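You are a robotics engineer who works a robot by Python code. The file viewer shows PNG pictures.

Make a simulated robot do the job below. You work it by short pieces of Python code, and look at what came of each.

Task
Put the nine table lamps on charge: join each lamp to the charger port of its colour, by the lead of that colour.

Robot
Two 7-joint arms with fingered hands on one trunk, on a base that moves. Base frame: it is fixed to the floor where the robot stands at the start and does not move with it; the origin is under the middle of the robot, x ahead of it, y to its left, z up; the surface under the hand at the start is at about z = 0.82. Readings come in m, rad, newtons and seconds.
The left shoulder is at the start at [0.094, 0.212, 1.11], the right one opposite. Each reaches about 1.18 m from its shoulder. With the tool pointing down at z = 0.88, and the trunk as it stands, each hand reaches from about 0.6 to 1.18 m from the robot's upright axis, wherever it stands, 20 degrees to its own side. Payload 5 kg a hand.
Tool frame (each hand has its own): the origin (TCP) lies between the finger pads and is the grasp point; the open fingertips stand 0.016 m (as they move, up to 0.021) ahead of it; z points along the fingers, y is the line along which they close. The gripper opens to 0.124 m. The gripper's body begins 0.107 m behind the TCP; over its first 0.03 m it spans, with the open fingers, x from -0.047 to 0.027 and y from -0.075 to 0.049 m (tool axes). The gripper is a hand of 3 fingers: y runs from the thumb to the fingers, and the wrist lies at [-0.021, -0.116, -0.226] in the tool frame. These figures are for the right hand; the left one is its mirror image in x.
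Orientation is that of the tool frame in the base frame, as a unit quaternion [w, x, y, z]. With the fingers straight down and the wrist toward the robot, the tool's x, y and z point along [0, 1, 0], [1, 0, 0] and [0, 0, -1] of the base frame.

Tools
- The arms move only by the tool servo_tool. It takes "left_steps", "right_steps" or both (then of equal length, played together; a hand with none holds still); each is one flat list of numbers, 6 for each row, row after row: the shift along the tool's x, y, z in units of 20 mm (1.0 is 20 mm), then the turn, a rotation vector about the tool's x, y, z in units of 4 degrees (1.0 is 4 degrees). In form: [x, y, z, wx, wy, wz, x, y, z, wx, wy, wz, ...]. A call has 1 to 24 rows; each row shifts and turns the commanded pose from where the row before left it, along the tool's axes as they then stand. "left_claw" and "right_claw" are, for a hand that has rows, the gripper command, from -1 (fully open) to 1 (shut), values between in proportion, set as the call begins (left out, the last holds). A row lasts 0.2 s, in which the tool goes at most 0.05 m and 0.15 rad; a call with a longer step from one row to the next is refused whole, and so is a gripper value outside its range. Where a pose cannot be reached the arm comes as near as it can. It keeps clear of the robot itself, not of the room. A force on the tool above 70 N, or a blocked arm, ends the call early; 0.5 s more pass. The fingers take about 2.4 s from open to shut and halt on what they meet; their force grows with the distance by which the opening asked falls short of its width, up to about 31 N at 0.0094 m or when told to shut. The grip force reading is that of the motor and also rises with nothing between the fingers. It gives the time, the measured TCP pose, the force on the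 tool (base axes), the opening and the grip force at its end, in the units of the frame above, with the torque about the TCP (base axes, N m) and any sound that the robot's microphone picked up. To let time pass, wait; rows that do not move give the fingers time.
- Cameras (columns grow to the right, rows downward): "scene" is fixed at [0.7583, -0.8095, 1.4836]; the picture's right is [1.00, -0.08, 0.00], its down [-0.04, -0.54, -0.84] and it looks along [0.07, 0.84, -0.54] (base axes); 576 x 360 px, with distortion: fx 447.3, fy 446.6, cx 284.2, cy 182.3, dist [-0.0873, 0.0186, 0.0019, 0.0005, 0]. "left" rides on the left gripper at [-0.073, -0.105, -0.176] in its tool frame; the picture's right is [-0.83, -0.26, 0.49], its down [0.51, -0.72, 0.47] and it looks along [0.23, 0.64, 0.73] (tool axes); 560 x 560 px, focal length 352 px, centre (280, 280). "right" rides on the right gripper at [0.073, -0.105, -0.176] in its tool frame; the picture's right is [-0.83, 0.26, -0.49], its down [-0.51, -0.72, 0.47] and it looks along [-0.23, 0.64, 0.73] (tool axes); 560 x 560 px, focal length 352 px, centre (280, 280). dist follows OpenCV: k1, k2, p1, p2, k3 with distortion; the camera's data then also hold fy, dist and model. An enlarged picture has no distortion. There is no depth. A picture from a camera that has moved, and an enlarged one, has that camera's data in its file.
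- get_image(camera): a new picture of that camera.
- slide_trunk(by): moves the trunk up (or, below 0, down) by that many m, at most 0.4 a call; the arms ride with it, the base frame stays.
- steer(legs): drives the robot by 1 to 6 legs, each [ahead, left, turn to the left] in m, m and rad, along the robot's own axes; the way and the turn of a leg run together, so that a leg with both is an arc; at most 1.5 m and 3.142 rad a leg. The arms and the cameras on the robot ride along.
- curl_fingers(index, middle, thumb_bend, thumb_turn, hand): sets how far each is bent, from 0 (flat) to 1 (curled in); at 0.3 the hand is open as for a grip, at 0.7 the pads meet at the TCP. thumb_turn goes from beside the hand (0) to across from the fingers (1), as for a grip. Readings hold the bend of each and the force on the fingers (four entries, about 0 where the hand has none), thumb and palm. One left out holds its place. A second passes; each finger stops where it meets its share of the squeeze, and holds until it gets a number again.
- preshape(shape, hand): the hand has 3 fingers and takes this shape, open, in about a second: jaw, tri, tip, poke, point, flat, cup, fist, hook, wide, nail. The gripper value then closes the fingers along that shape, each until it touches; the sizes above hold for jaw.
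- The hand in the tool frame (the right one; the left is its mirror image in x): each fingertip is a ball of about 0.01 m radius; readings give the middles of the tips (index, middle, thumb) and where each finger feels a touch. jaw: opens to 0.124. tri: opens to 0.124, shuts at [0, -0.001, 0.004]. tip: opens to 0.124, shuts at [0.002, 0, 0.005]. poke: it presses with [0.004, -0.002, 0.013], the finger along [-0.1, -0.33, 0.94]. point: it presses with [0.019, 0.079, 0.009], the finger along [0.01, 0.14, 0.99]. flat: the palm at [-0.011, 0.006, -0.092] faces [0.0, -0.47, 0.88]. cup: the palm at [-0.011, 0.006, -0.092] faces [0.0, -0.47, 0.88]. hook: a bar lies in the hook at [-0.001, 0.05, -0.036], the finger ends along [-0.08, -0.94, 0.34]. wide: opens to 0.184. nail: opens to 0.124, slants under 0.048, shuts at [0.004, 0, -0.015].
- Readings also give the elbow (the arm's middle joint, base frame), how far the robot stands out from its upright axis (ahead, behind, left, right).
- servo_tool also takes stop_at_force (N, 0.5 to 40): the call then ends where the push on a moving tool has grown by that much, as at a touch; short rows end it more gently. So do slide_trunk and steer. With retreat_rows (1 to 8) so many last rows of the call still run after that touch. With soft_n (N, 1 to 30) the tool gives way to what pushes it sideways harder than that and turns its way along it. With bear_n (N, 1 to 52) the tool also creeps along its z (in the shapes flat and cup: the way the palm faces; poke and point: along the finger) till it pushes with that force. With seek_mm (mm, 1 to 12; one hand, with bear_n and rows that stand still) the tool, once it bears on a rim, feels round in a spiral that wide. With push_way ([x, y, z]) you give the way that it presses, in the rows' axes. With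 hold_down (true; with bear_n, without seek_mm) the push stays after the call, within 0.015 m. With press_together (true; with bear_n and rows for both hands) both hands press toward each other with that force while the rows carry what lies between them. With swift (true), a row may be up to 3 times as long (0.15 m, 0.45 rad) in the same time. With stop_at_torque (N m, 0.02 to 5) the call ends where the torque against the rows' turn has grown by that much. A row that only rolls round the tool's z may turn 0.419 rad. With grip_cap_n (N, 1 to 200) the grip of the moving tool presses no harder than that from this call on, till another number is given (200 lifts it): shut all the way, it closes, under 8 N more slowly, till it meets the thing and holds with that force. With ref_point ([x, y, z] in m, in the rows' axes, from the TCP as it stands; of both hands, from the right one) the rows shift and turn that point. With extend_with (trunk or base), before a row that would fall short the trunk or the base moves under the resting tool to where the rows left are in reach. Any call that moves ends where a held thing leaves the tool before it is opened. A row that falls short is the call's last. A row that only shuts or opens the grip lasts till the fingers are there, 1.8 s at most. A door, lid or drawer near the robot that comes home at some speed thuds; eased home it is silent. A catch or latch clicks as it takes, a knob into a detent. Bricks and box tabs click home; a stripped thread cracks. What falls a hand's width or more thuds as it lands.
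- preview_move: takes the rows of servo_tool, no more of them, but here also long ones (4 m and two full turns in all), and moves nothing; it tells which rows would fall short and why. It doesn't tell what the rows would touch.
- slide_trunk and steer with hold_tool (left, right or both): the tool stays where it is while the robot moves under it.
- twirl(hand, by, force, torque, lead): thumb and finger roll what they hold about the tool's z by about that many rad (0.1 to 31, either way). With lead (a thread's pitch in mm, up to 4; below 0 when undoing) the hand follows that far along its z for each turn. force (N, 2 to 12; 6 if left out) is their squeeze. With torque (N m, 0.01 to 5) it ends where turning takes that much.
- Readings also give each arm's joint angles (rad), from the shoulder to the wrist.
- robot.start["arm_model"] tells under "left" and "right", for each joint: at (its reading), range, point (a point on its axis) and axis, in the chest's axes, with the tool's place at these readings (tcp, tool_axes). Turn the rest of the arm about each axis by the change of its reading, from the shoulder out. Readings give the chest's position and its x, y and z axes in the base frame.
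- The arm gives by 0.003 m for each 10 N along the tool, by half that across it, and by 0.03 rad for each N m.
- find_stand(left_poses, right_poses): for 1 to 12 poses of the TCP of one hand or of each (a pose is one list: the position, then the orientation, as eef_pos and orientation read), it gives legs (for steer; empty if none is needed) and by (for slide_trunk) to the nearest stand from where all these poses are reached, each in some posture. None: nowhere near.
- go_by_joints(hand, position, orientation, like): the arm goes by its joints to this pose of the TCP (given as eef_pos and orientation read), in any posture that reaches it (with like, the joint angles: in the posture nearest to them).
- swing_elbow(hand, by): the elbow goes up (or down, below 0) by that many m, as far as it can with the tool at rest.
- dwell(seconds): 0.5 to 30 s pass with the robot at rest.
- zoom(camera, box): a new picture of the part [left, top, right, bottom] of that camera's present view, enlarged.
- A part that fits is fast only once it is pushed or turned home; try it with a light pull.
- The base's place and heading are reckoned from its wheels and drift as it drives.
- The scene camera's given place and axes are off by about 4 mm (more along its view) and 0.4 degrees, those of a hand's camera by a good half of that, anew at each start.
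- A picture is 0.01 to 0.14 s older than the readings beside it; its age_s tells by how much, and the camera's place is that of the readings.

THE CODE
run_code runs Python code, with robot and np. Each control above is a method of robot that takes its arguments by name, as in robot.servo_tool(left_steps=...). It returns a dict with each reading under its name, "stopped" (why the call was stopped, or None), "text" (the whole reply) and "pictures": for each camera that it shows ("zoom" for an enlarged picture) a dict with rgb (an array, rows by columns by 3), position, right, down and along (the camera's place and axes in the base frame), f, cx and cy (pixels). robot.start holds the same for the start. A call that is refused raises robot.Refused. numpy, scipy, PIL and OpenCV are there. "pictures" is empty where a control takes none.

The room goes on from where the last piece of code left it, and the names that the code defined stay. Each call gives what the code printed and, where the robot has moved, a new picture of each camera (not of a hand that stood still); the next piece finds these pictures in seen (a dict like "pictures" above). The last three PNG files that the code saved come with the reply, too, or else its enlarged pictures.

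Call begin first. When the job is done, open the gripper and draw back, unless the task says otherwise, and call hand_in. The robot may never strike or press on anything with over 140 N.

Request:
begin()

```text
The code runs in /workdir/runs/start0.
t: 0.0
left_eef_pos: [0.6221, 0.2495, 1.1001]
left_orientation: [0.0, 0.707, 0.707, 0.001]
left_wrist_force: [-0.6, 0.1, -0.2]
left_wrist_torque: [0.0, -0.02, 0.01]
left_opening: 0.1239
left_finger_force: 0.0
left_shape: jaw
left_bend: [0.3, 0.3, 0.3, 0.97]
left_finger forces: [0.0, 0.0, 0.1, 0.0, 0.0, 0.0]
left_fingertips: [[-0.0089, 0.071, 0.004], [0.016, 0.0714, 0.0049], [-0.0004, -0.0717, 0.0012]]
left_joint angles: [1.798, 0.897, -0.513, 2.238, 1.18, -2.011, 0.927]
left_elbow: [0.3919, 0.5733, 1.0204]
right_eef_pos: [0.6385, -0.2697, 1.1023]
right_orientation: [0.0, 0.707, 0.707, 0.0]
right_wrist_force: [0.5, 0.7, -0.7]
right_wrist_torque: [0.0, 0.02, 0.0]
right_opening: 0.1235
right_finger_force: 0.1
right_shape: jaw
right_bend: [0.3, 0.3, 0.3, 0.97]
right_finger forces: [0.0, 0.1, 0.0, 0.0, 0.1, 0.0]
right_fingertips: [[0.0093, 0.0705, 0.0035], [-0.0164, 0.0719, 0.0046], [0.0, -0.0726, 0.0028]]
right_joint angles: [1.845, 0.981, -0.588, 2.189, -1.93, 1.908, -2.251]
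right_elbow: [0.3694, -0.5973, 1.0441]
trunk travel left (down, up): [-0.3, 0.263]
robot x, y, heading: [-0.002, 0.0001, 0.0]
stands out: [0.734, 0.294, 0.67, 0.694]
chest position: [0.0779, 0.0008, 1.1203]
chest axes: [[0.8195, 0.0, -0.5731], [0.0, 1.0, 0.0], [0.5731, 0.0, 0.8195]]
at 0 s; pictures: scene, right, left
```

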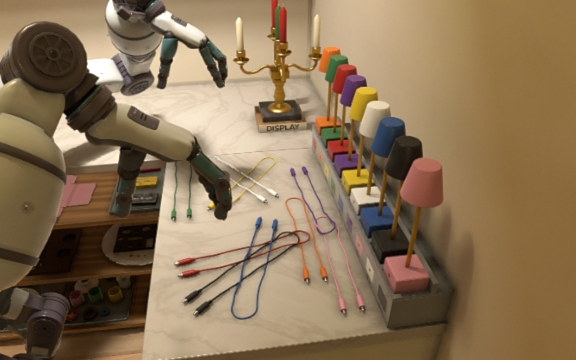

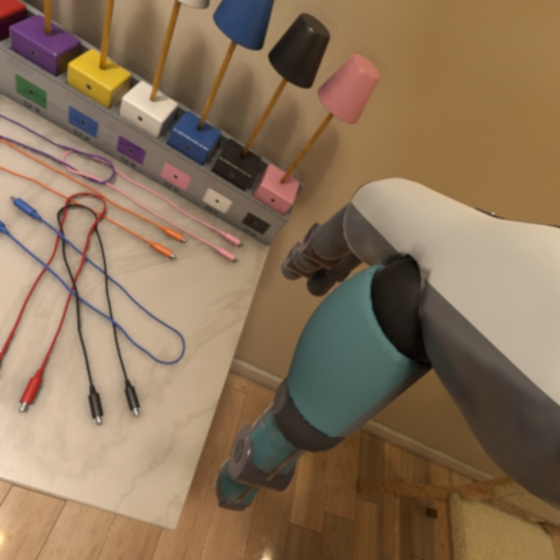

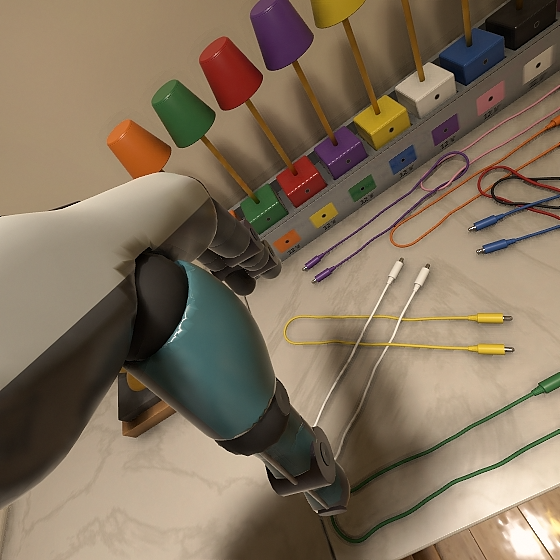

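```python
import numpy as np, cv2, pickle
from PIL import Image
print(robot.start.keys())
for k,v in robot.start['pictures'].items():
    print(k,{a:(b if a!='rgb' else b.shape) for a,b in v.items()})
print(robot.start['arm_model'])
z1=robot.zoom(camera='scene',box=[160,140,460,340])
z2=robot.zoom(camera='scene',box=[300,110,460,340])
z3=robot.zoom(camera='left',box=[240,60,560,320])
for z in (z1,z2,z3):
    print({a:(b if a!='rgb' else b.shape) for a,b in z['pictures']['zoom'].items()})
```

```text
dict_keys(['stopped', 'text', 't', 'left_eef_pos', 'left_orientation', 'left_wrist_force', 'left_wrist_torque', 'left_opening', 'left_finger_force', 'left_shape', 'left_bend', 'left_finger forces', 'left_fingertips', 'left_joint angles', 'left_elbow', 'right_eef_pos', 'right_orientation', 'right_wrist_force', 'right_wrist_torque', 'right_opening', 'right_finger_force', 'right_shape', 'right_bend', 'right_finger forces', 'right_fingertips', 'right_joint angles', 'right_elbow', 'trunk travel left (down, up)', 'robot x, y, heading', 'stands out', 'chest position', 'chest axes', 'pictures', 'arm_model'])
scene {'position': array([ 0.7583, -0.8095,  1.4836]), 'right': array([ 0.9969, -0.0788,  0.    ]), 'down': array([-0.0429, -0.5425, -0.839 ]), 'along': array([ 0.0661,  0.8364, -0.5442]), 'f': 447.3, 'cx': 284.2, 'cy': 182.3, 'fy': 446.6, 'dist': array([-0.0873,  0.0186,  0.0019,  0.0005,  0.    ]), 'model': 'radial', 'age_s': 0.034, 'rgb': (360, 576, 3)}
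right {'position': array([ 0.5324, -0.1981,  1.2783]), 'right': array([ 0.2603, -0.8306,  0.4923]), 'down': array([-0.7218, -0.506 , -0.4721]), 'along': array([ 0.6413, -0.2324, -0.7312]), 'f': 351.5, 'cx': 280.0, 'cy': 280.0, 'age_s': 0.053, 'rgb': (560, 560, 3)}
left {'position': array([0.516 , 0.1771, 1.2758]), 'right': array([-0.2605, -0.8303, -0.4928]), 'down': array([-0.7212,  0.5067, -0.4724]), 'along': array([ 0.6418,  0.2324, -0.7308]), 'f': 351.5, 'cx': 280.0, 'cy': 280.0, 'age_s': 0.037, 'rgb': (560, 560, 3)}
{'left': {'at': [1.79699, 0.89762, -0.51243, 2.23821, 1.17949, -2.0101, 0.92747], 'range': [[-1.15192, 2.96706], [-0.40143, 2.56563], [-2.56563, 2.56563], [0.03491, 2.51327], [-2.86234, 2.86234], [-2.00713, 2.00713], [-3.00197, 3.00197]], 'point': [[0.02, 0.1279, 0.0], [0.02, 0.2117, 0.0], [0.1072, 0.3239, 0.0201], [0.317, 0.5748, 0.1005], [0.3047, 0.4877, 0.2168], [0.2338, 0.2703, 0.4114], [0.2861, 0.2703, 0.3944]], 'axis': [[0.0, -1.0, 0.0], [-0.2243, 0.0, 0.9745], [-0.6075, -0.7819, -0.1398], [0.7741, -0.5433, -0.3249], [0.2362, 0.724, -0.6481], [-0.2477, -0.6, -0.7607], [-0.9508, 0.0, 0.3097]], 'slides': [False, False, False, False, False, False, False], 'tcp': [0.4579, 0.249, 0.2929], 'tool_axes': [[-0.0001, 1.0, -0.0003], [0.8195, 0.0002, 0.573], [0.573, -0.0002, -0.8195]]}, 'right': {'at': [1.84411, 0.98157, -0.58887, 2.18917, -1.93103, 1.90764, -2.25182], 'range': [[-1.15192, 2.96706], [-0.40143, 2.56563], [-2.56563, 2.56563], [0.03491, 2.51327], [-2.86234, 2.86234], [-2.00713, 2.00713], [-3.00197, 3.00197]], 'point': [[0.02, -0.128, 0.0], [0.02, -0.2117, 0.0], [0.0968, -0.3311, 0.0215], [0.2839, -0.5984, 0.105], [0.2856, -0.5127, 0.2229], [0.2464, -0.2924, 0.4232], [0.2987, -0.2924, 0.4062]], 'axis': [[0.0, -1.0, 0.0], [0.2699, 0.0, -0.9629], [0.535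, -0.8314, 0.1499], [-0.8156, -0.462, 0.3483], [-0.1306, 0.7335, 0.6671], [-0.24, 0.6294, -0.7391], [0.951, -0.0002, -0.309]], 'slides': [False, False, False, False, False, False, False], 'tcp': [0.4706, -0.2711, 0.3049], 'tool_axes': [[0.0001, 1.0, -0.0002], [0.8192, 0.0, 0.5736], [0.5736, -0.0002, -0.8192]]}}
{'position': array([ 0.7583, -0.8095,  1.4836]), 'right': array([ 0.9969, -0.0788,  0.    ]), 'down': array([-0.0429, -0.5425, -0.839 ]), 'along': array([ 0.0661,  0.8364, -0.5442]), 'f': 784.5, 'cx': 241.1, 'cy': 75.5, 'age_s': 0.034, 'rgb': (358, 576, 3)}
{'position': array([ 0.7583, -0.8095,  1.4836]), 'right': array([ 0.9969, -0.0788,  0.    ]), 'down': array([-0.0429, -0.5425, -0.839 ]), 'along': array([ 0.0661,  0.8364, -0.5442]), 'f': 682.2, 'cx': 138.8, 'cy': 112.4, 'age_s': 0.034, 'rgb': (358, 576, 3)}
{'position': array([0.516 , 0.1771, 1.2758]), 'right': array([-0.2605, -0.8303, -0.4928]), 'down': array([-0.7212,  0.5067, -0.4724]), 'along': array([ 0.6418,  0.2324, -0.7308]), 'f': 615.1, 'cx': 70.0, 'cy': 437.5, 'age_s': 0.037, 'rgb': (560, 560, 3)}
at 0 s; pictures: 002_zoom.png, 003_zoom.png, 004_zoom.png
```

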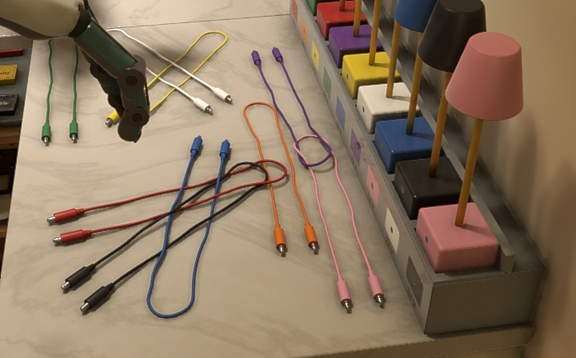

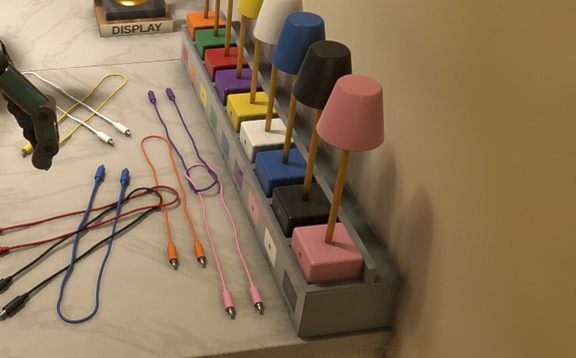

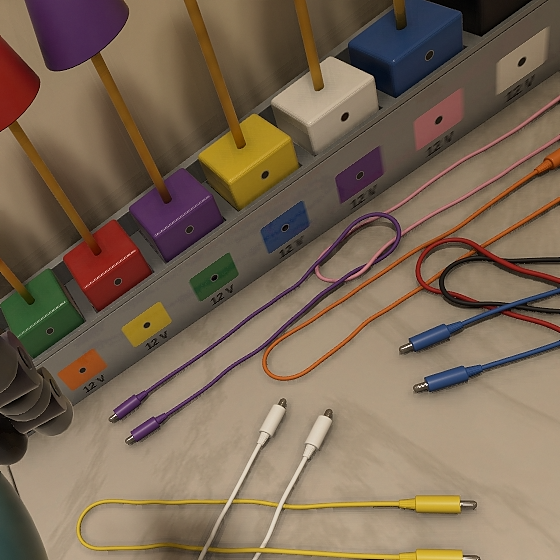

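```python
z1=robot.zoom(camera='left',box=[455,290,555,390])
z2=robot.zoom(camera='left',box=[350,90,470,210])
z3=robot.zoom(camera='right',box=[0,140,280,420])
```

```text
at 0 s; pictures: 005_zoom.png, 006_zoom.png, 007_zoom.png
```

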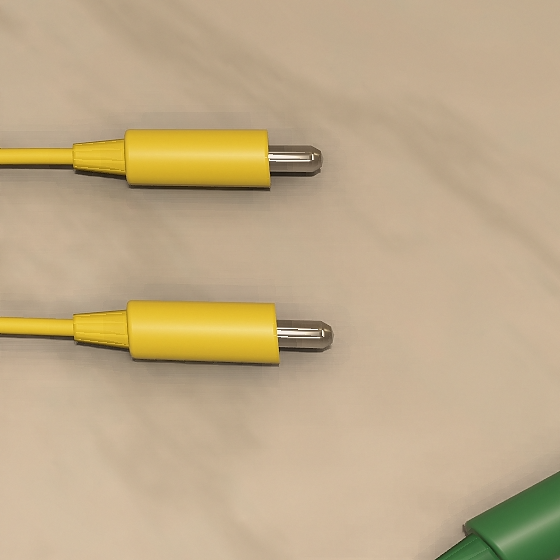

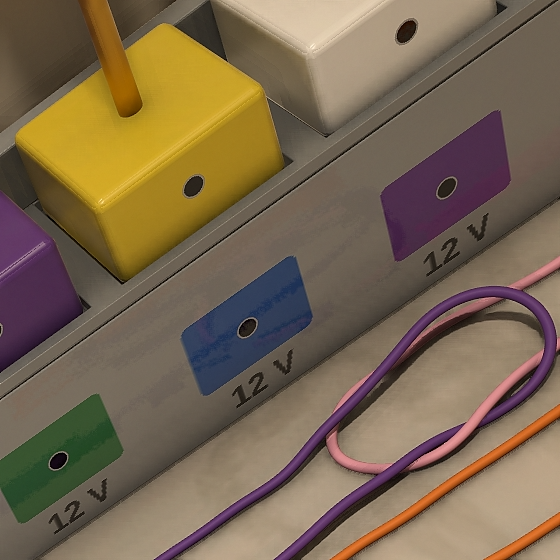

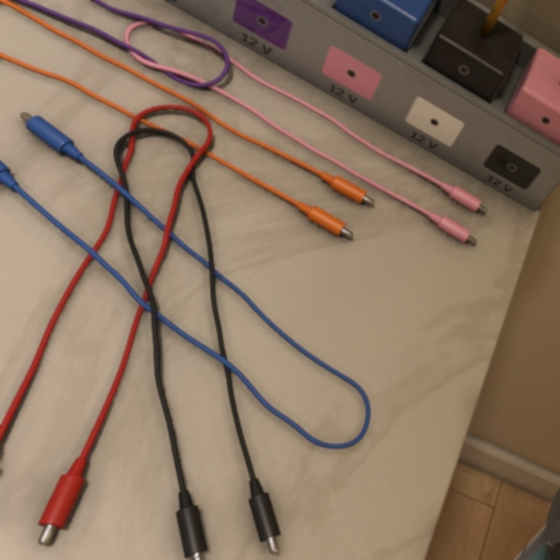

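```python
from scipy.spatial.transform import Rotation as Rot
np.set_printoptions(precision=4,suppress=True,linewidth=160)
def ray(p,u,v):
    x=(u-p['cx'])/p['f']; y=(v-p['cy'])/p.get('fy',p['f'])
    if 'dist' in p:
        K=np.array([[p['f'],0,p['cx']],[0,p['fy'],p['cy']],[0,0,1]])
        x,y=cv2.undistortPoints(np.array([[[u,v]]],float),K,np.array(p['dist']))[0,0]
    d=x*p['right']+y*p['down']+p['along']
    return np.array(p['position']),d/np.linalg.norm(d)
def onz(p,u,v,z):
    o,d=ray(p,u,v); return o+d*(z-o[2])/d[2]
def onplane(p,u,v,p0,n):
    o,d=ray(p,u,v); return o+d*((p0-o)@n)/(d@n)
def proj(p,X):
    X=np.asarray(X,float); q=X-p['position']
    x=q@p['right']/(q@p['along']); y=q@p['down']/(q@p['along'])
    if 'dist' in p:
        k1,k2,p1,p2,k3=p['dist']; r2=x*x+y*y
        s=1+k1*r2+k2*r2*r2
        x,y=x*s+2*p1*x*y+p2*(r2+2*x*x), y*s+p1*(r2+2*y*y)+2*p2*x*y
    return np.stack([p['cx']+p['f']*x,p['cy']+p.get('fy',p['f'])*y],-1)
def tri(*obs):
    A=np.zeros((3,3));b=np.zeros(3);rs=[]
    for p,u,v in obs:
        o,d=ray(p,u,v);M=np.eye(3)-np.outer(d,d);A+=M;b+=M@o;rs.append((o,M))
    X=np.linalg.solve(A,b)
    return X,np.array([np.linalg.norm(M@(X-o)) for o,M in rs])
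S0=robot.start['pictures']
L,R_,SC=S0['left'],S0['right'],S0['scene']
for n,l,r in [('purple',(446,130),(131,150)),('pink',(490.5,98),(175.5,176.5)),('white',(538,65),(217,201)),('blue',(403,160),(83,122)),('green',(362.5,189),(31,92))]:
    print(n,tri((L,*l),(R_,*r)))
print('lampY',tri((L,391.3,130),(R_,89,88)))
print('blue plug',tri((L,471,229),(R_,12,198),(SC,260,217)))
for n,uv in [('red1',(176,264)),('red2',(178,276)),('blk1',(184,303)),('blk2',(195,315)),('or1',(307,283)),('or2',(326,281)),('pk1',(344,315)),('pk2',(363,312)),('pu1',(292,168)),('pu2',(304,167)),('gr1',(173,221)),('gr2',(189,220)),('w1',(266,202)),('w2',(278,197)),('y',(210,208)),('corner',(143,360)),('edge',(163,162)),('rack',(388,328)),('rack2',(447,322))]:
    print(n,onz(SC,*uv,0.825))
```

```text
purple (array([ 0.9706, -0.0295,  0.8574]), array([0.0005, 0.0005]))
pink (array([ 0.9753, -0.1049,  0.8576]), array([0.0004, 0.0004]))
white (array([ 0.9795, -0.1803,  0.8575]), array([0.0004, 0.0004]))
blue (array([0.9672, 0.0463, 0.8562]), array([0.0004, 0.0004]))
green (array([0.9634, 0.1226, 0.8544]), array([0.0006, 0.0006]))
lampY (array([0.9743, 0.0466, 0.9129]), array([0.0006, 0.0006]))
blue plug (array([0.7855, 0.0326, 0.8473]), array([0.0132, 0.0126, 0.0186]))
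red1 [ 0.5841 -0.0972  0.825 ]
red2 [ 0.5925 -0.1335  0.825 ]
blk1 [ 0.6124 -0.2077  0.825 ]
blk2 [ 0.6361 -0.2388  0.825 ]
or1 [ 0.8546 -0.1728  0.825 ]
or2 [ 0.8937 -0.1704  0.825 ]
pk1 [ 0.9136 -0.2601  0.825 ]
pk2 [ 0.9506 -0.2561  0.825 ]
pu1 [0.8663 0.2757 0.825 ]
pu2 [0.901  0.2785 0.825 ]
gr1 [0.5588 0.0536 0.825 ]
gr2 [0.597  0.0547 0.825 ]
w1 [0.7851 0.1148 0.825 ]
w2 [0.8169 0.1345 0.825 ]
y [0.6447 0.0999 0.825 ]
corner [ 0.5552 -0.3319  0.825 ]
edge [0.4926 0.3403 0.825 ]
rack [ 0.9878 -0.2971  0.825 ]
rack2 [ 1.1009 -0.2942  0.825 ]
at 0 s; pictures: none, as the robot has not moved
```

```python
import time
t0=time.time()
for sh in ['tip','tri','nail']:
    r=robot.preshape(shape=sh,hand='right')
    print(sh,r['right_fingertips'],r['right_bend'],r['right_opening'])
    for c in [0.3,0.6,0.8,1.0]:
        r=robot.servo_tool(right_steps=[0]*6*3,right_claw=c)
        print('  ',c,r['right_fingertips'],r['right_bend'],r['right_opening'],r['right_finger_force'])
print(time.time()-t0)
print(r['text'])
z=robot.zoom(camera='scene',box=[130,110,290,230])
```

```text
tip [[0.0009, 0.0672, 0.0045], [-0.0131, -0.0034, -0.0517], [0.0, -0.0726, 0.0028]] [0.32, 0.9, 0.3, 0.97] 0.119
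   0.3 [[0.0013, 0.0312, 0.005], [-0.0124, -0.004, -0.0567], [0.0002, -0.0334, 0.0033]] [0.55, 0.93, 0.55, 1.0] 0.0421 0.0
   0.6 [[0.0013, 0.0206, 0.0053], [-0.0124, -0.004, -0.0567], [0.0002, -0.0225, 0.0035]] [0.62, 0.93, 0.62, 1.0] 0.0254 0.0
   0.8 [[0.0028, 0.0162, 0.0055], [-0.0124, -0.004, -0.0567], [-0.0003, -0.017, 0.003]] [0.65, 0.93, 0.66, 1.0] 0.0115 0.0
   1.0 [[0.004, 0.0057, 0.0047], [-0.0128, -0.0048, -0.0646], [-0.001, -0.0072, 0.0031]] [0.69, 0.97, 0.7, 1.0] 0.0 30.7
tri [[0.0114, 0.067, 0.0051], [-0.0141, 0.061, 0.0048], [-0.0002, -0.0671, 0.004]] [0.32, 0.37, 0.32, 0.98] 0.1146
   0.3 [[0.0119, 0.0307, 0.0036], [-0.012, 0.0306, 0.0054], [0.0002, -0.0321, 0.0044]] [0.57, 0.56, 0.56, 1.0] 0.0433 0.0
   0.6 [[0.0119, 0.0222, 0.0046], [-0.0117, 0.0219, 0.0054], [-0.0003, -0.0233, 0.0034]] [0.62, 0.62, 0.62, 1.0] 0.0247 0.0
   0.8 [[0.0127, 0.0156, 0.0053], [-0.0123, 0.0158, 0.0041], [-0.0001, -0.017, 0.0025]] [0.66, 0.66, 0.65, 1.0] 0.0141 0.0
   1.0 [[0.0146, 0.0038, 0.0043], [-0.0169, -0.001, 0.0009], [0.0006, 0.0035, -0.0011]] [0.71, 0.73, 0.76, 1.0] 0.0 31.4
nail [[0.002, 0.0654, 0.0047], [-0.0128, -0.0043, -0.0563], [-0.0008, -0.063, 0.0051]] [0.33, 0.93, 0.32, 0.98] 0.1131
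   0.3 [[0.003, 0.0312, -0.0141], [-0.013, -0.0041, -0.0576], [0.0032, -0.0317, -0.0167]] [0.66, 0.93, 0.48, 1.0] 0.0423 0.1
   0.6 [[0.0053, 0.0214, -0.0146], [-0.0136, -0.0053, -0.0564], [0.0044, -0.0235, -0.0161]] [0.72, 0.93, 0.5, 1.0] 0.025 0.1
   0.8 [[0.0055, 0.0169, -0.0148], [-0.0131, -0.0038, -0.0574], [0.0034, -0.0173, -0.0166]] [0.73, 0.93, 0.5, 1.0] 0.0126 0.0
   1.0 [[0.0078, 0.0049, -0.0152], [-0.0134, -0.0046, -0.0628], [0.0019, -0.007, -0.0177]] [0.76, 0.96, 0.56, 1.0] 0.0002 30.7
27.556519269943237
t: 23.7
left_eef_pos: [0.6221, 0.2495, 1.1001]
left_orientation: [0.0, 0.707, 0.707, 0.001]
left_wrist_force: [-0.1, -0.2, 0.5]
left_mean force: [0.11, 0.12, -0.07]
left_wrist_torque: [0.0, 0.01, 0.0]
left_opening: 0.1239
left_finger_force: 0.1
left_shape: jaw
left_bend: [0.3, 0.3, 0.3, 0.97]
left_finger forces: [0.1, 0.0, 0.0, 0.1, 0.0, 0.1]
left_fingertips: [[-0.0089, 0.071, 0.004], [0.016, 0.0714, 0.0049], [-0.0004, -0.0717, 0.0012]]
left_joint angles: [1.798, 0.897, -0.513, 2.238, 1.18, -2.011, 0.927]
left_elbow: [0.3919, 0.5733, 1.0204]
right_eef_pos: [0.6385, -0.2697, 1.1023]
right_orientation: [0.0, 0.707, 0.707, 0.0]
right_wrist_force: [-0.6, -0.7, 0.0]
right_mean force: [-0.06, 0.14, 0.04]
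right_wrist_torque: [-0.02, 0.0, 0.04]
right_opening: 0.0002
right_finger_force: 30.7
right_shape: nail
right_bend: [0.76, 0.96, 0.56, 1.0]
right_finger forces: [0.0, 0.0, 0.1, 0.0, 0.0, 0.1]
right_fingertips: [[0.0078, 0.0049, -0.0152], [-0.0134, -0.0046, -0.0628], [0.0019, -0.007, -0.0177]]
right_joint angles: [1.845, 0.981, -0.588, 2.189, -1.93, 1.908, -2.251]
right_elbow: [0.3694, -0.5973, 1.0441]
right joints allow a turn about the tool's z of: [1.396, -0.698]
trunk travel left (down, up): [-0.3, 0.263]
robot x, y, heading: [-0.002, 0.0001, 0.0]
stands out: [0.717, 0.294, 0.67, 0.694]
chest position: [0.0779, 0.0008, 1.1203]
chest axes: [[0.8195, 0.0, -0.5731], [0.0, 1.0, 0.0], [0.5731, 0.0, 0.8195]]
at 24 s; pictures: scene, right, 023_zoom.png
```

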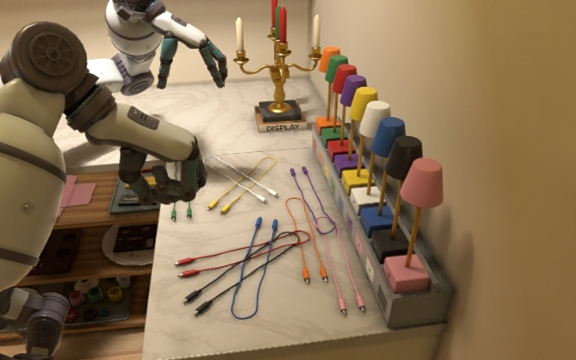

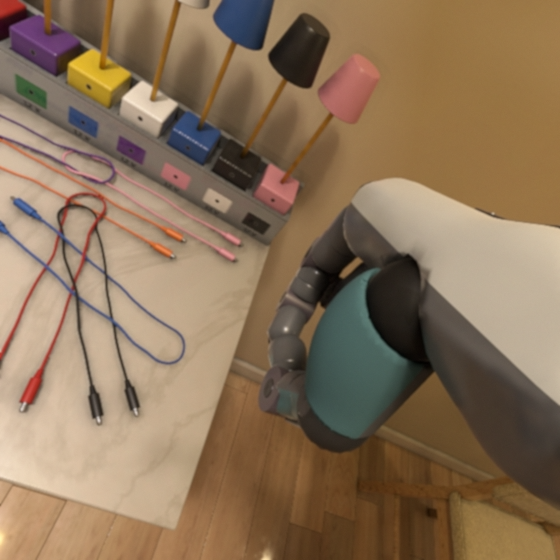

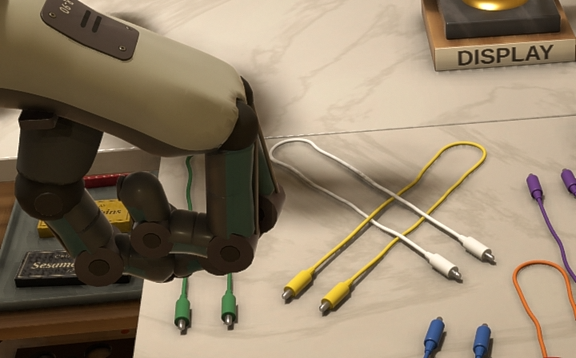

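```python
r=robot.servo_tool(right_steps=[0]*6*3,right_claw=0.6)
z=robot.zoom(camera='scene',box=[110,120,240,220])
r=robot.preshape(shape='tip',hand='right')
r=robot.servo_tool(right_steps=[0]*6*3,right_claw=0.7)
print(r['right_fingertips'],r['right_opening'])
z=robot.zoom(camera='scene',box=[110,120,240,220])
z=robot.zoom(camera='right',box=[200,280,400,480])
```

```text
[[0.0022, 0.0194, 0.0048], [-0.0139, -0.0041, -0.0572], [-0.0001, -0.0197, 0.003]] 0.0193
at 32 s; pictures: scene, right, 026_zoom.png, 029_zoom.png, 030_zoom.png
```

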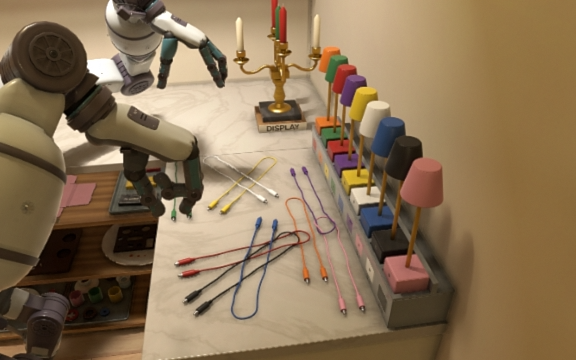

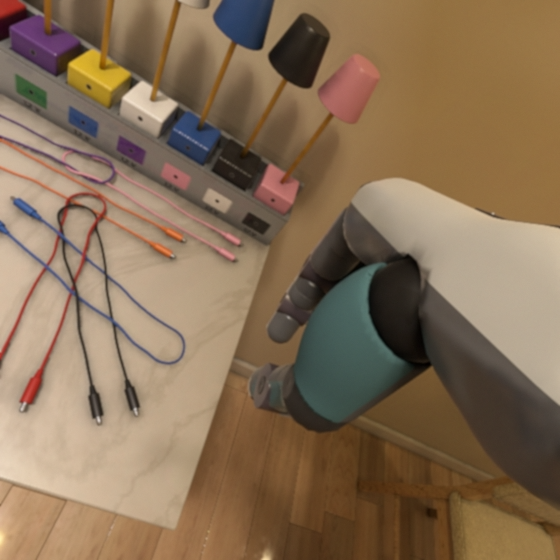

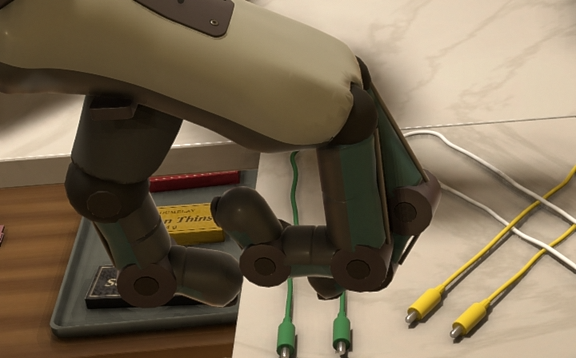

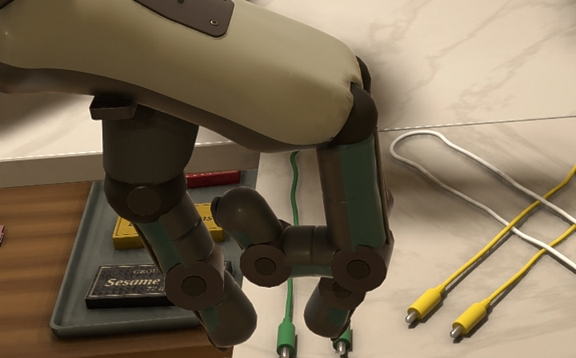

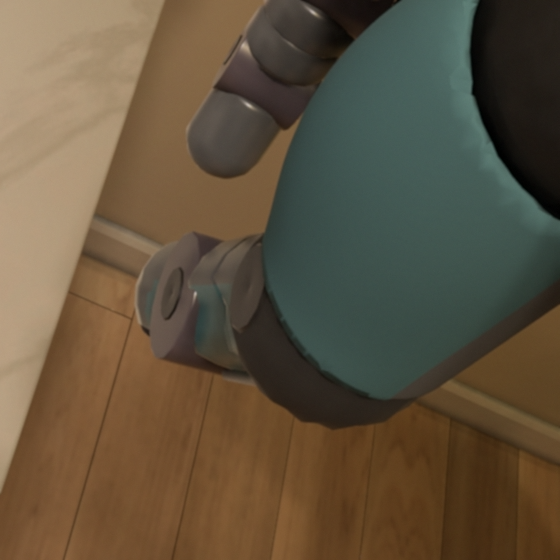

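```python
from scipy.optimize import least_squares
AM=robot.start['arm_model']
def q2R(q): return Rot.from_quat([q[1],q[2],q[3],q[0]]).as_matrix()
def R2q(R):
    q=Rot.from_matrix(R).as_quat(); return [float(q[3]),float(q[0]),float(q[1]),float(q[2])]
ST=dict(r)
def rod(a,t):
    K=np.array([[0,-a[2],a[1]],[a[2],0,-a[0]],[-a[1],a[0],0]]); return np.eye(3)+np.sin(t)*K+(1-np.cos(t))*K@K
def fk(h,q,st=None,full=False):
    st=st or ST
    m=AM[h]; R=np.eye(3); p=np.zeros(3); pts=[]
    for i in range(7):
        a=np.array(m['axis'][i]); a/=np.linalg.norm(a); c=np.array(m['point'][i])
        pts.append(R@c+p)
        Ri=rod(a,q[i]-m['at'][i]); p=p+R@(c-Ri@c); R=R@Ri
    C=np.array(st['chest axes']).T; c0=np.array(st['chest position'])
    P=c0+C@(R@np.array(m['tcp'])+p); Rt=C@R@np.array(m['tool_axes']).T
    if full: return P,Rt,np.array([c0+C@x for x in pts])
    return P,Rt
for h in ['left','right']:
    P,Rt,pts=fk(h,ST[h+'_joint angles'],full=True); print(P,ST[h+'_eef_pos']); print(Rt); print(q2R(ST[h+'_orientation'])); print(pts)
def ik(h,P,R,q0=None,st=None,w=0.02):
    rg=np.array(AM[h]['range']); mid=rg.mean(1); half=(rg[:,1]-rg[:,0])/2
    q0=np.clip(np.array(q0 if q0 is not None else (st or ST)[h+'_joint angles']),rg[:,0]+1e-3,rg[:,1]-1e-3)
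    def f(q):
        p,Rr=fk(h,q,st)
        return np.r_[(p-P)*10,Rot.from_matrix(Rr@R.T).as_rotvec()*2,w*((q-mid)/half)**3]
    s=least_squares(f,q0,bounds=(rg[:,0],rg[:,1]),max_nfev=60)
    e=f(s.x); 
    return s.x,np.linalg.norm(e[:3])/10,np.linalg.norm(e[3:6])/2,np.min(np.minimum(s.x-rg[:,0],rg[:,1]-s.x))
UP=np.array([0,0,1.])
def oriB(h,yaw,t,roll=0):
    d=np.array([np.cos(np.radians(yaw)),np.sin(np.radians(yaw)),0]); t=np.radians(t)
    z=d*np.sin(t)-UP*np.cos(t); x=d*np.cos(t)+UP*np.sin(t)
    if h=='left': x=-x
    R=np.c_[x,np.cross(z,x),z]
    return rod(d,np.radians(roll))@R
for h in ['left','right']:
  for y in [-0.256,-0.1,0.05,0.2,0.35]:
    q,ep,er,mg=ik(h,np.array([0.945-0.053*y,y,0.86]),oriB(h,3,40))
    print(h,y,q.round(2),round(ep,4),round(er,3),round(mg,2),fk(h,q,full=True)[2][3])
for n,h,P,yaw in [('pink','left',(0.91,-0.24),-90),('or','left',(0.85,-0.15),-90),('red','left',(0.61,-0.1),-160),('blk','left',(0.63,-0.2),-135),('green','left',(0.56,0.07),-90),('yel','left',(0.65,0.11),-120),('white','left',(0.78,0.13),-50),('blue','right',(0.76,0.0),80),('pu','right',(0.87,0.26),100)]:
    q,ep,er,mg=ik(h,np.array([*P,0.83]),oriB(h,yaw,40))
    print(n,q.round(2),round(ep,4),round(er,3),round(mg,2),fk(h,q,full=True)[2][3])
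```

```text
[0.6209 0.2496 1.0981] [0.6221, 0.2495, 1.1001]
[[ 0.0006  1.     -0.0005]
 [ 1.     -0.0006  0.0006]
 [ 0.0006 -0.0005 -1.    ]]
[[-0.      1.      0.0014]
 [ 1.     -0.      0.0014]
 [ 0.0014  0.0014 -1.    ]]
[[0.0943 0.1287 1.1088]
 [0.0943 0.2125 1.1088]
 [0.1774 0.3246 1.0754]
 [0.3956 0.5754 1.0212]
 [0.4521 0.4883 1.1236]
 [0.5053 0.2708 1.3237]
 [0.5384 0.2708 1.2798]]
[ 0.6382 -0.27    1.1012] [0.6385, -0.2697, 1.1023]
[[-0.0001  1.0001  0.0011]
 [ 1.      0.0001  0.0011]
 [ 0.0011  0.0011 -1.0001]]
[[ 0.  1.  0.]
 [ 1.  0.  0.]
 [ 0.  0. -1.]]
[[ 0.0943 -0.1272  1.1088]
 [ 0.0943 -0.2109  1.1088]
 [ 0.1696 -0.3303  1.0825]
 [ 0.371  -0.5975  1.0438]
 [ 0.4398 -0.5118  1.1397]
 [ 0.5221 -0.2916  1.3266]
 [ 0.5552 -0.2916  1.2827]]
left -0.256 [ 2.05 -0.4  -1.57  0.59  0.59 -1.73  2.79] 0.0108 0.068 0.0 [ 0.5172 -0.0074  1.0549]
left -0.1 [ 1.61 -0.25 -0.73  1.06 -0.46 -1.93  2.31] 0.0 0.0 0.08 [0.4948 0.0727 0.8848]
left 0.05 [ 1.4  -0.17 -0.42  1.38 -0.73 -1.84  1.98] 0.0 0.0 0.17 [0.4511 0.1169 0.8027]
left 0.2 [ 1.34  0.04 -0.34  1.56 -0.6  -1.81  1.86] 0.0001 0.0 0.2 [0.4387 0.2198 0.7749]
left 0.35 [ 1.3   0.24 -0.22  1.63 -0.43 -1.73  1.78] 0.0001 0.0 0.27 [0.4169 0.3181 0.7698]
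right -0.256 [ 2.28  0.62 -1.9   1.56 -2.39  1.52 -0.31] 0.0 0.0 0.48 [ 0.5017 -0.463   1.1357]
right -0.1 [ 2.33  0.35 -1.99  1.48 -2.24  1.59 -0.16] 0.0 0.0 0.42 [ 0.5525 -0.3425  1.1632]
right 0.05 [ 2.33  0.06 -2.    1.29 -2.13  1.64 -0.11] 0.0 0.0 0.37 [ 0.571  -0.2087  1.1629]
right 0.2 [ 2.24 -0.24 -1.93  0.93 -2.13  1.69 -0.19] 0.0 0.0 0.16 [ 0.5512 -0.0652  1.1236]
right 0.35 [ 2.05 -0.4  -1.57  0.75 -2.56  1.68 -0.33] 0.026 0.164 0.0 [0.5167 0.0091 1.051 ]
pink [ 1.77  0.2  -1.19  1.33  0.79 -0.88  1.34] 0.0 0.0 0.6 [0.535  0.2757 0.9301]
or [ 1.65  0.4  -1.09  1.64  0.75 -0.97  1.35] 0.0 0.0 0.8 [0.4925 0.3698 0.8924]
red [ 1.64  0.51 -1.09  1.72  1.84 -1.23  0.01] 0.0 0.0 0.78 [0.4732 0.4195 0.8997]
blk [ 1.63  0.44 -1.15  1.83  1.39 -0.96  0.62] 0.0 0.0 0.69 [0.4825 0.3881 0.8883]
green [ 1.13  1.05 -0.76  2.48  0.72 -1.    1.49] 0.0 0.0 0.04 [0.2445 0.6159 0.8971]
yel [ 1.32  0.97 -0.76  2.    1.6  -0.97  0.43] 0.0 0.0 0.51 [0.303  0.5946 0.9073]
white [ 1.26  0.72 -0.73  2.13  0.32 -1.43  1.84] 0.0 0.0 0.38 [0.3426 0.5107 0.8268]
blue [ 1.66  0.79 -1.21  2.04 -2.5   0.99 -1.42] 0.0 0.0 0.37 [ 0.4124 -0.5282  0.9405]
pu [ 1.98  0.26 -1.52  1.37 -2.06  0.65 -1.81] 0.0 0.0 0.66 [ 0.5567 -0.2984  1.0154]
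at 32 s; pictures: none, as the robot has not moved
```

```python
LOG=[]
def upd(r):
    global ST
    for k,v in r.items():
        if k!='pictures': ST[k]=v
    return r
def pose(h): return np.array(ST[h+'_eef_pos']),q2R(ST[h+'_orientation'])
def mkrows(P0,R0,wps,dp=0.03,dr=0.1):
    rows=[];P,R=P0.copy(),R0.copy()
    for P1,R1 in wps:
        P1=P if P1 is None else np.asarray(P1,float); R1=R if R1 is None else R1
        w=Rot.from_matrix(R.T@R1).as_rotvec()
        n=max(1,int(np.ceil(max(np.linalg.norm(P1-P)/dp,np.linalg.norm(w)/dr)-1e-9)))
        st=(P1-P)/n
        for i in range(n):
            rows.append(np.r_[R.T@st/0.02,w/n/np.radians(4)])
            P=P+st;R=R@Rot.from_rotvec(w/n).as_matrix()
    return rows
def move(h,wps,dp=0.03,dr=0.1,claw=None,pad=0,quiet=False,**kw):
    P0,R0=pose(h); rows=mkrows(P0,R0,wps,dp,dr)+[np.zeros(6)]*pad
    for i in range(0,len(rows),24):
        a={h+'_steps':[float(x) for x in np.concatenate(rows[i:i+24])]}
        if claw is not None: a[h+'_claw']=claw
        r=upd(robot.servo_tool(**a,**kw))
        if r['stopped']: break
    P,R=pose(h)
    Pt=[w[0] for w in wps if w[0] is not None]; Rt=[w[1] for w in wps if w[1] is not None]
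    if not quiet or r['stopped']:
        print(h,'at',P,'err',(P-Pt[-1])*1000 if Pt else None,'rot',np.degrees(Rot.from_matrix(R@Rt[-1].T).as_rotvec()).round(1) if Rt else None,'F',r[h+'_wrist_force'],'stop',r['stopped'],'q',np.round(r[h+'_joint angles'],2),'elb',r[h+'_elbow'])
    return r
def prev(h,wps):
    P0,R0=pose(h); rows=mkrows(P0,R0,wps,0.15,0.4)
    r=robot.preview_move(**{h+'_steps':[float(x) for x in np.concatenate(rows)]}); print(r['text'][:1500]); return r
PICS=[]
def snap(h):
    p=robot.get_image(camera=h)['pictures'][h]; p['tcp']=pose(h) if h!='scene' else None; PICS.append(p); return p
def zoom(h,box):
    p=robot.zoom(camera=h,box=[float(b) for b in box])['pictures']['zoom']; p['tcp']=pose(h) if h!='scene' else None; p['cam']=h; return p
upd(robot.preshape(shape='tip',hand='left'))
r=move('left',[([0.70,0.25,1.05],oriB('left',-40,30))],claw=0.6)
print(r['text'])
A1=snap('left')
```

```text
left at [0.6988 0.2491 1.048 ] err [-1.2 -0.9 -2. ] rot [ 0.2  0.2 -0.2] F [-0.6, -0.2, 0.1] stop None q [ 1.79  1.   -0.77  2.28  0.86 -1.87  1.94] elb [0.3667, 0.6012, 1.0217]
t: 35.3
left_eef_pos: [0.6988, 0.2491, 1.048]
left_orientation: [0.241, 0.332, 0.908, -0.088]
left_wrist_force: [-0.6, -0.2, 0.1]
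left_wrist_torque: [0.0, -0.01, -0.01]
left_opening: 0.0247
left_finger_force: 0.2
left_shape: tip
left_bend: [0.62, 0.93, 0.62, 1.0]
left_finger forces: [0.0, 0.1, 0.0, 0.0, 0.1, 0.0]
left_fingertips: [[-0.0019, 0.0205, 0.0046], [0.0131, -0.0039, -0.057], [0.0005, -0.0224, 0.0021]]
left_joint angles: [1.787, 0.997, -0.768, 2.285, 0.86, -1.871, 1.939]
left_elbow: [0.3667, 0.6012, 1.0217]
right_eef_pos: [0.6387, -0.2696, 1.1023]
right_orientation: [0.0, 0.707, 0.707, 0.0]
right_wrist_force: [0.3, 0.3, -1.0]
right_wrist_torque: [0.04, -0.02, 0.0]
right_opening: 0.0196
right_finger_force: 0.1
right_shape: tip
right_bend: [0.63, 0.93, 0.64, 1.0]
right_finger forces: [0.1, 0.0, 0.0, 0.0, 0.0, 0.1]
right_fingertips: [[0.0022, 0.0194, 0.0048], [-0.0139, -0.0041, -0.0572], [-0.0001, -0.0197, 0.003]]
right_joint angles: [1.852, 0.979, -0.588, 2.187, -1.929, 1.913, -2.251]
right_elbow: [0.37, -0.5982, 1.0425]
left joints allow a turn about the tool's z of: [4.887, -1.047]
trunk travel left (down, up): [-0.3, 0.263]
robot x, y, heading: [-0.002, 0.0001, 0.0]
stands out: [0.733, 0.294, 0.691, 0.693]
chest position: [0.08, 0.0004, 1.12]
chest axes: [[0.8179, 0.0, -0.5753], [0.0, 1.0, 0.0], [0.5753, 0.0, 0.8179]]
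at 35 s; pictures: scene, left
```

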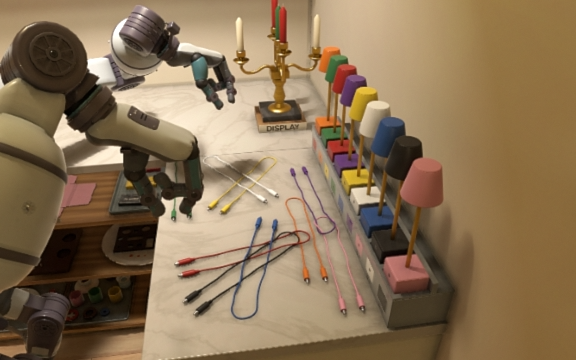

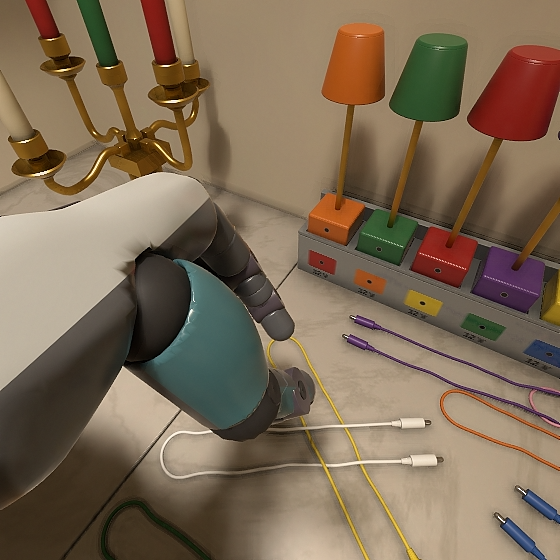

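```python
for n,a,s in [('candleW near',(23,138),(239,50)),('candle red',(166,66),(282,42)),('centre',(140,150),(281,68))]:
    print(n,tri((A1,*a),(SC,*s)))
print('shade orange top',tri((A1,360,30),(L,122,128)))
print('shade green top',tri((A1,441,39),(L,169,88)))
print('shade red top',tri((A1,535,52),(L,214,45)))
print('red shade bottom front',tri((A1,470,118),(L,216,101)))
print('purple plug tips',tri((A1,349,318),(L,303,269)),tri((A1,342,335),(L,312,282)))
print('white plug tips',tri((A1,432,422),(L,402,257)),tri((A1,444,460),(L,429,263)))
print('blue plug tips',tri((A1,515,487),(L,468,230)),tri((A1,494,514),(L,476,253)))
A1z=zoom('left',[280,150,560,430])
r=move('left',[([0.76,0.16,1.0],oriB('left',-20,40))])
A2=snap('left'); 
```

```text
candleW near (array([0.7278, 0.5407, 1.0911]), array([0.0004, 0.0004]))
candle red (array([0.8539, 0.4837, 1.1258]), array([0.0016, 0.0016]))
centre (array([0.8562, 0.5738, 1.0161]), array([0.0032, 0.0032]))
shade orange top (array([0.9312, 0.3273, 1.1568]), array([0.0008, 0.0008]))
shade green top (array([0.8663, 0.246 , 1.1756]), array([0.001, 0.001]))
shade red top (array([0.98  , 0.1993, 1.1479]), array([0.0027, 0.0027]))
red shade bottom front (array([0.5578, 0.1804, 1.2601]), array([0.0016, 0.0016]))
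purple plug tips (array([0.8973, 0.2723, 0.8349]), array([0.0004, 0.0004])) (array([0.8818, 0.2719, 0.812 ]), array([0.0004, 0.0004]))
white plug tips (array([0.8311, 0.1289, 0.8182]), array([0.0015, 0.0015])) (array([0.7976, 0.1046, 0.8205]), array([0.001, 0.001]))
blue plug tips (array([0.8119, 0.0375, 0.8233]), array([0.0011, 0.0011])) (array([0.777 , 0.0485, 0.8189]), array([0.0016, 0.0016]))
left at [0.7596 0.162  1.0035] err [-0.4  2.   3.5] rot [-0.  -0.2  0.1] F [-0.5, -0.3, -0.7] stop None q [ 1.93  0.76 -1.16  2.19  0.58 -2.01  2.48] elb [0.4577, 0.5185, 1.0313]
at 37 s; pictures: scene, left, 036_zoom.png
```

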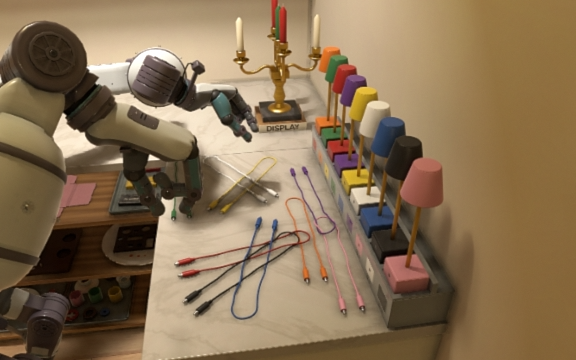

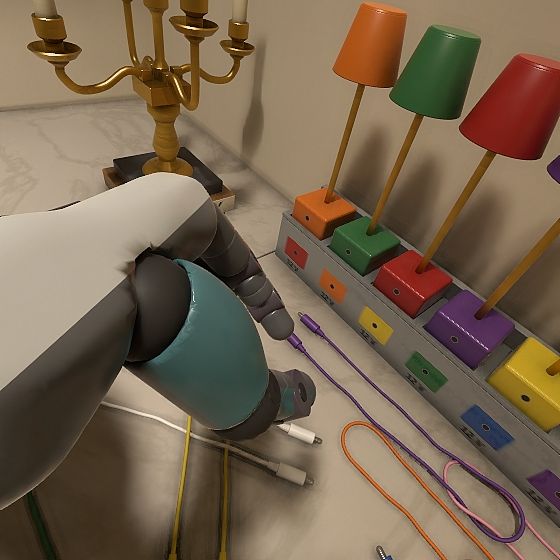

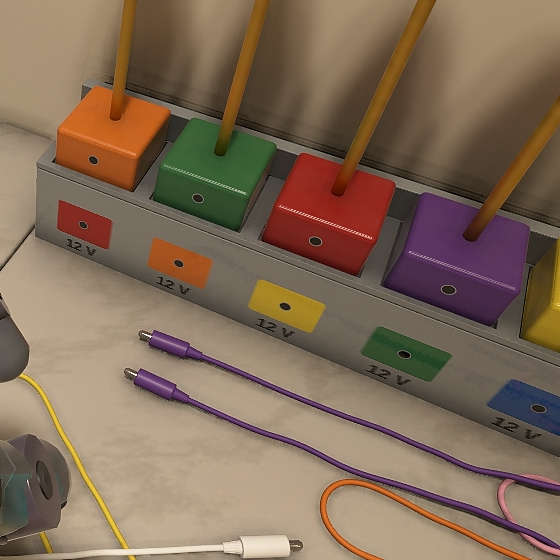

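```python
YAW=3.0
def axes(yaw):
    n=np.array([np.cos(np.radians(yaw)),np.sin(np.radians(yaw)),0]); return n,np.array([-n[1],n[0],0])
N,T=axes(YAW)
PORTC=['red','orange','yellow','green','blue','purple','pink','white','black']
LAMPC=['orange','green','red','purple','yellow','white','blue','black','pink']
H={}
for i in range(9):
    H['P'+PORTC[i]]=np.array([0.9672,0.0463,0.8565])+T*0.0756*(4-i)
    H['L'+LAMPC[i]]=np.array([0.9743,0.0466,0.9129])+T*0.0756*(4-i)
def rect(p,C,eu,ev,hw,hh,res):
    us=np.arange(-hw,hw+res/2,res); vs=np.arange(-hh,hh+res/2,res)
    G=C+us[None,:,None]*eu+vs[:,None,None]*ev
    uv=proj(p,G).astype(np.float32)-0.5
    return cv2.remap(p['rgb'],uv[...,0],uv[...,1],cv2.INTER_CUBIC,borderValue=(0,0,0))
def zat(h,p,X,half):
    u,v=proj(p,X); W=p['rgb'].shape[1]; Hh=p['rgb'].shape[0]
    u=np.clip(u,half,W-half); v=np.clip(v,half,Hh-half)
    return zoom(h,[round(u-half),round(v-half),round(u-half)+2*half,round(v-half)+2*half])
def save(name,ims,cols=None):
    if not isinstance(ims,list): ims=[ims]
    cols=cols or len(ims); hh=max(i.shape[0] for i in ims); ww=max(i.shape[1] for i in ims)
    rows=(len(ims)+cols-1)//cols; o=np.zeros((rows*hh,cols*ww,3),np.uint8)
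    for k,i in enumerate(ims): o[(k//cols)*hh:(k//cols)*hh+i.shape[0],(k%cols)*ww:(k%cols)*ww+i.shape[1]]=i
    Image.fromarray(o).save(name)
ims=[]
for k in ['Pred','Porange','Pyellow','Pgreen','Pblue','Lorange','Lgreen','Lred','Lpurple','Lyellow']:
    ims.append(rect(A1z,H[k],-T,-UP,0.01,0.01,0.0001))
z=zat('left',A2,H['Pgreen'],50)
ims.append(rect(z,H['Pgreen'],-T,-UP,0.01,0.01,0.0001))
z=zat('left',A2,H['Lpurple'],50)
ims.append(rect(z,H['Lpurple'],-T,-UP,0.01,0.01,0.0001))
save('a.png',ims,5)
```

```text
at 37 s; pictures: a.png
```

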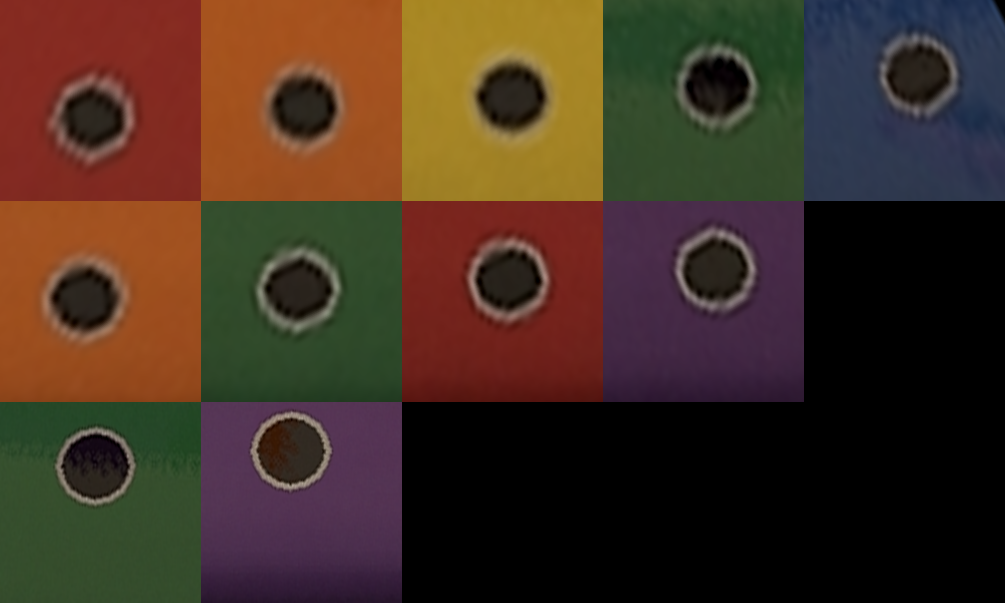

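```python
def ringk(res=0.0001):
    r=np.hypot(*np.mgrid[-50:51,-50:51])*res*1000
    a=np.exp(-((r-3.65)/0.3)**2); b=np.exp(-((r-2.6)/0.4)**2)
    return (a/a.sum()-b/b.sum()).astype(np.float32)
RK=ringk()
def findhole(p,X,hw=0.014):
    im=rect(p,X,-T,-UP,hw,hw,0.0001)
    g=im.astype(np.float32).min(2)*0.6+im.astype(np.float32).mean(2)*0.4
    s=cv2.filter2D(g,-1,RK,borderType=cv2.BORDER_REPLICATE)
    s[:40]=s[-40:]=0; s[:,:40]=s[:,-40:]=0
    j,i=np.unravel_index(s.argmax(),s.shape)
    Y=X-T*(i*1e-4-hw)-UP*(j*1e-4-hw)
    im=im.copy(); cv2.circle(im,(int(i),int(j)),45,(0,255,255),1)
    return Y,proj(p,Y),float(s.max()),im
OBS=[]
def inview(p,X,m=15):
    u,v=proj(p,X); return m<u<p['rgb'].shape[1]-m and m<v<p['rgb'].shape[0]-m and (X-p['position'])@p['along']>0
def observe(h,p,keys,half=47):
    ims=[]
    for k in keys:
        if not inview(p,H[k]): continue
        z=zat(h,p,H[k],half)
        Y,uv,s,im=findhole(z,H[k])
        cv2.putText(im,'%s %.0f'%(k,s),(3,18),0,0.6,(255,255,255),1); ims.append(cv2.resize(im,(160,160),interpolation=cv2.INTER_AREA))
        if s>25:
            zz={a:b for a,b in z.items() if a!='rgb'}; OBS.append((h,k,zz,uv))
    return ims
ims=observe('left',A2,list(H))
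save('a.png',ims,7)
r=move('right',[([0.50,-0.48,1.08],None)])
Pf=np.array([0.72,0.18,1.12])
for yaw,t in [(-90,40),(-90,60),(-60,50),(-20,40)]:
    print(yaw,t,ik('left',Pf,oriB('left',yaw,t),q0=[1.9,0.7,-1.2,2.0,-2.3,1.5,-0.8])[0])
```

```text
right at [ 0.5004 -0.4809  1.0788] err [ 0.4 -0.9 -1.2] rot None F [0.3, 0.7, -0.2] stop None q [ 1.72  1.89 -0.7   2.27 -1.48  1.23 -2.63] elb [-0.0075, -0.6715, 1.1915]
-90 40 [ 1.9906  1.1198 -0.9416  2.0163 -1.6129  1.1194 -2.0006]
-90 60 [ 1.6992  1.1742 -0.7418  2.0268 -1.4744  0.8312 -2.0031]
-60 50 [ 2.0054  1.1603 -1.0057  2.2585 -2.1205  1.2063 -1.1891]
-20 40 [ 2.5997  0.8605 -1.6186  2.2222 -2.091   1.8445 -0.4691]
at 39 s; pictures: scene, right, a.png
```

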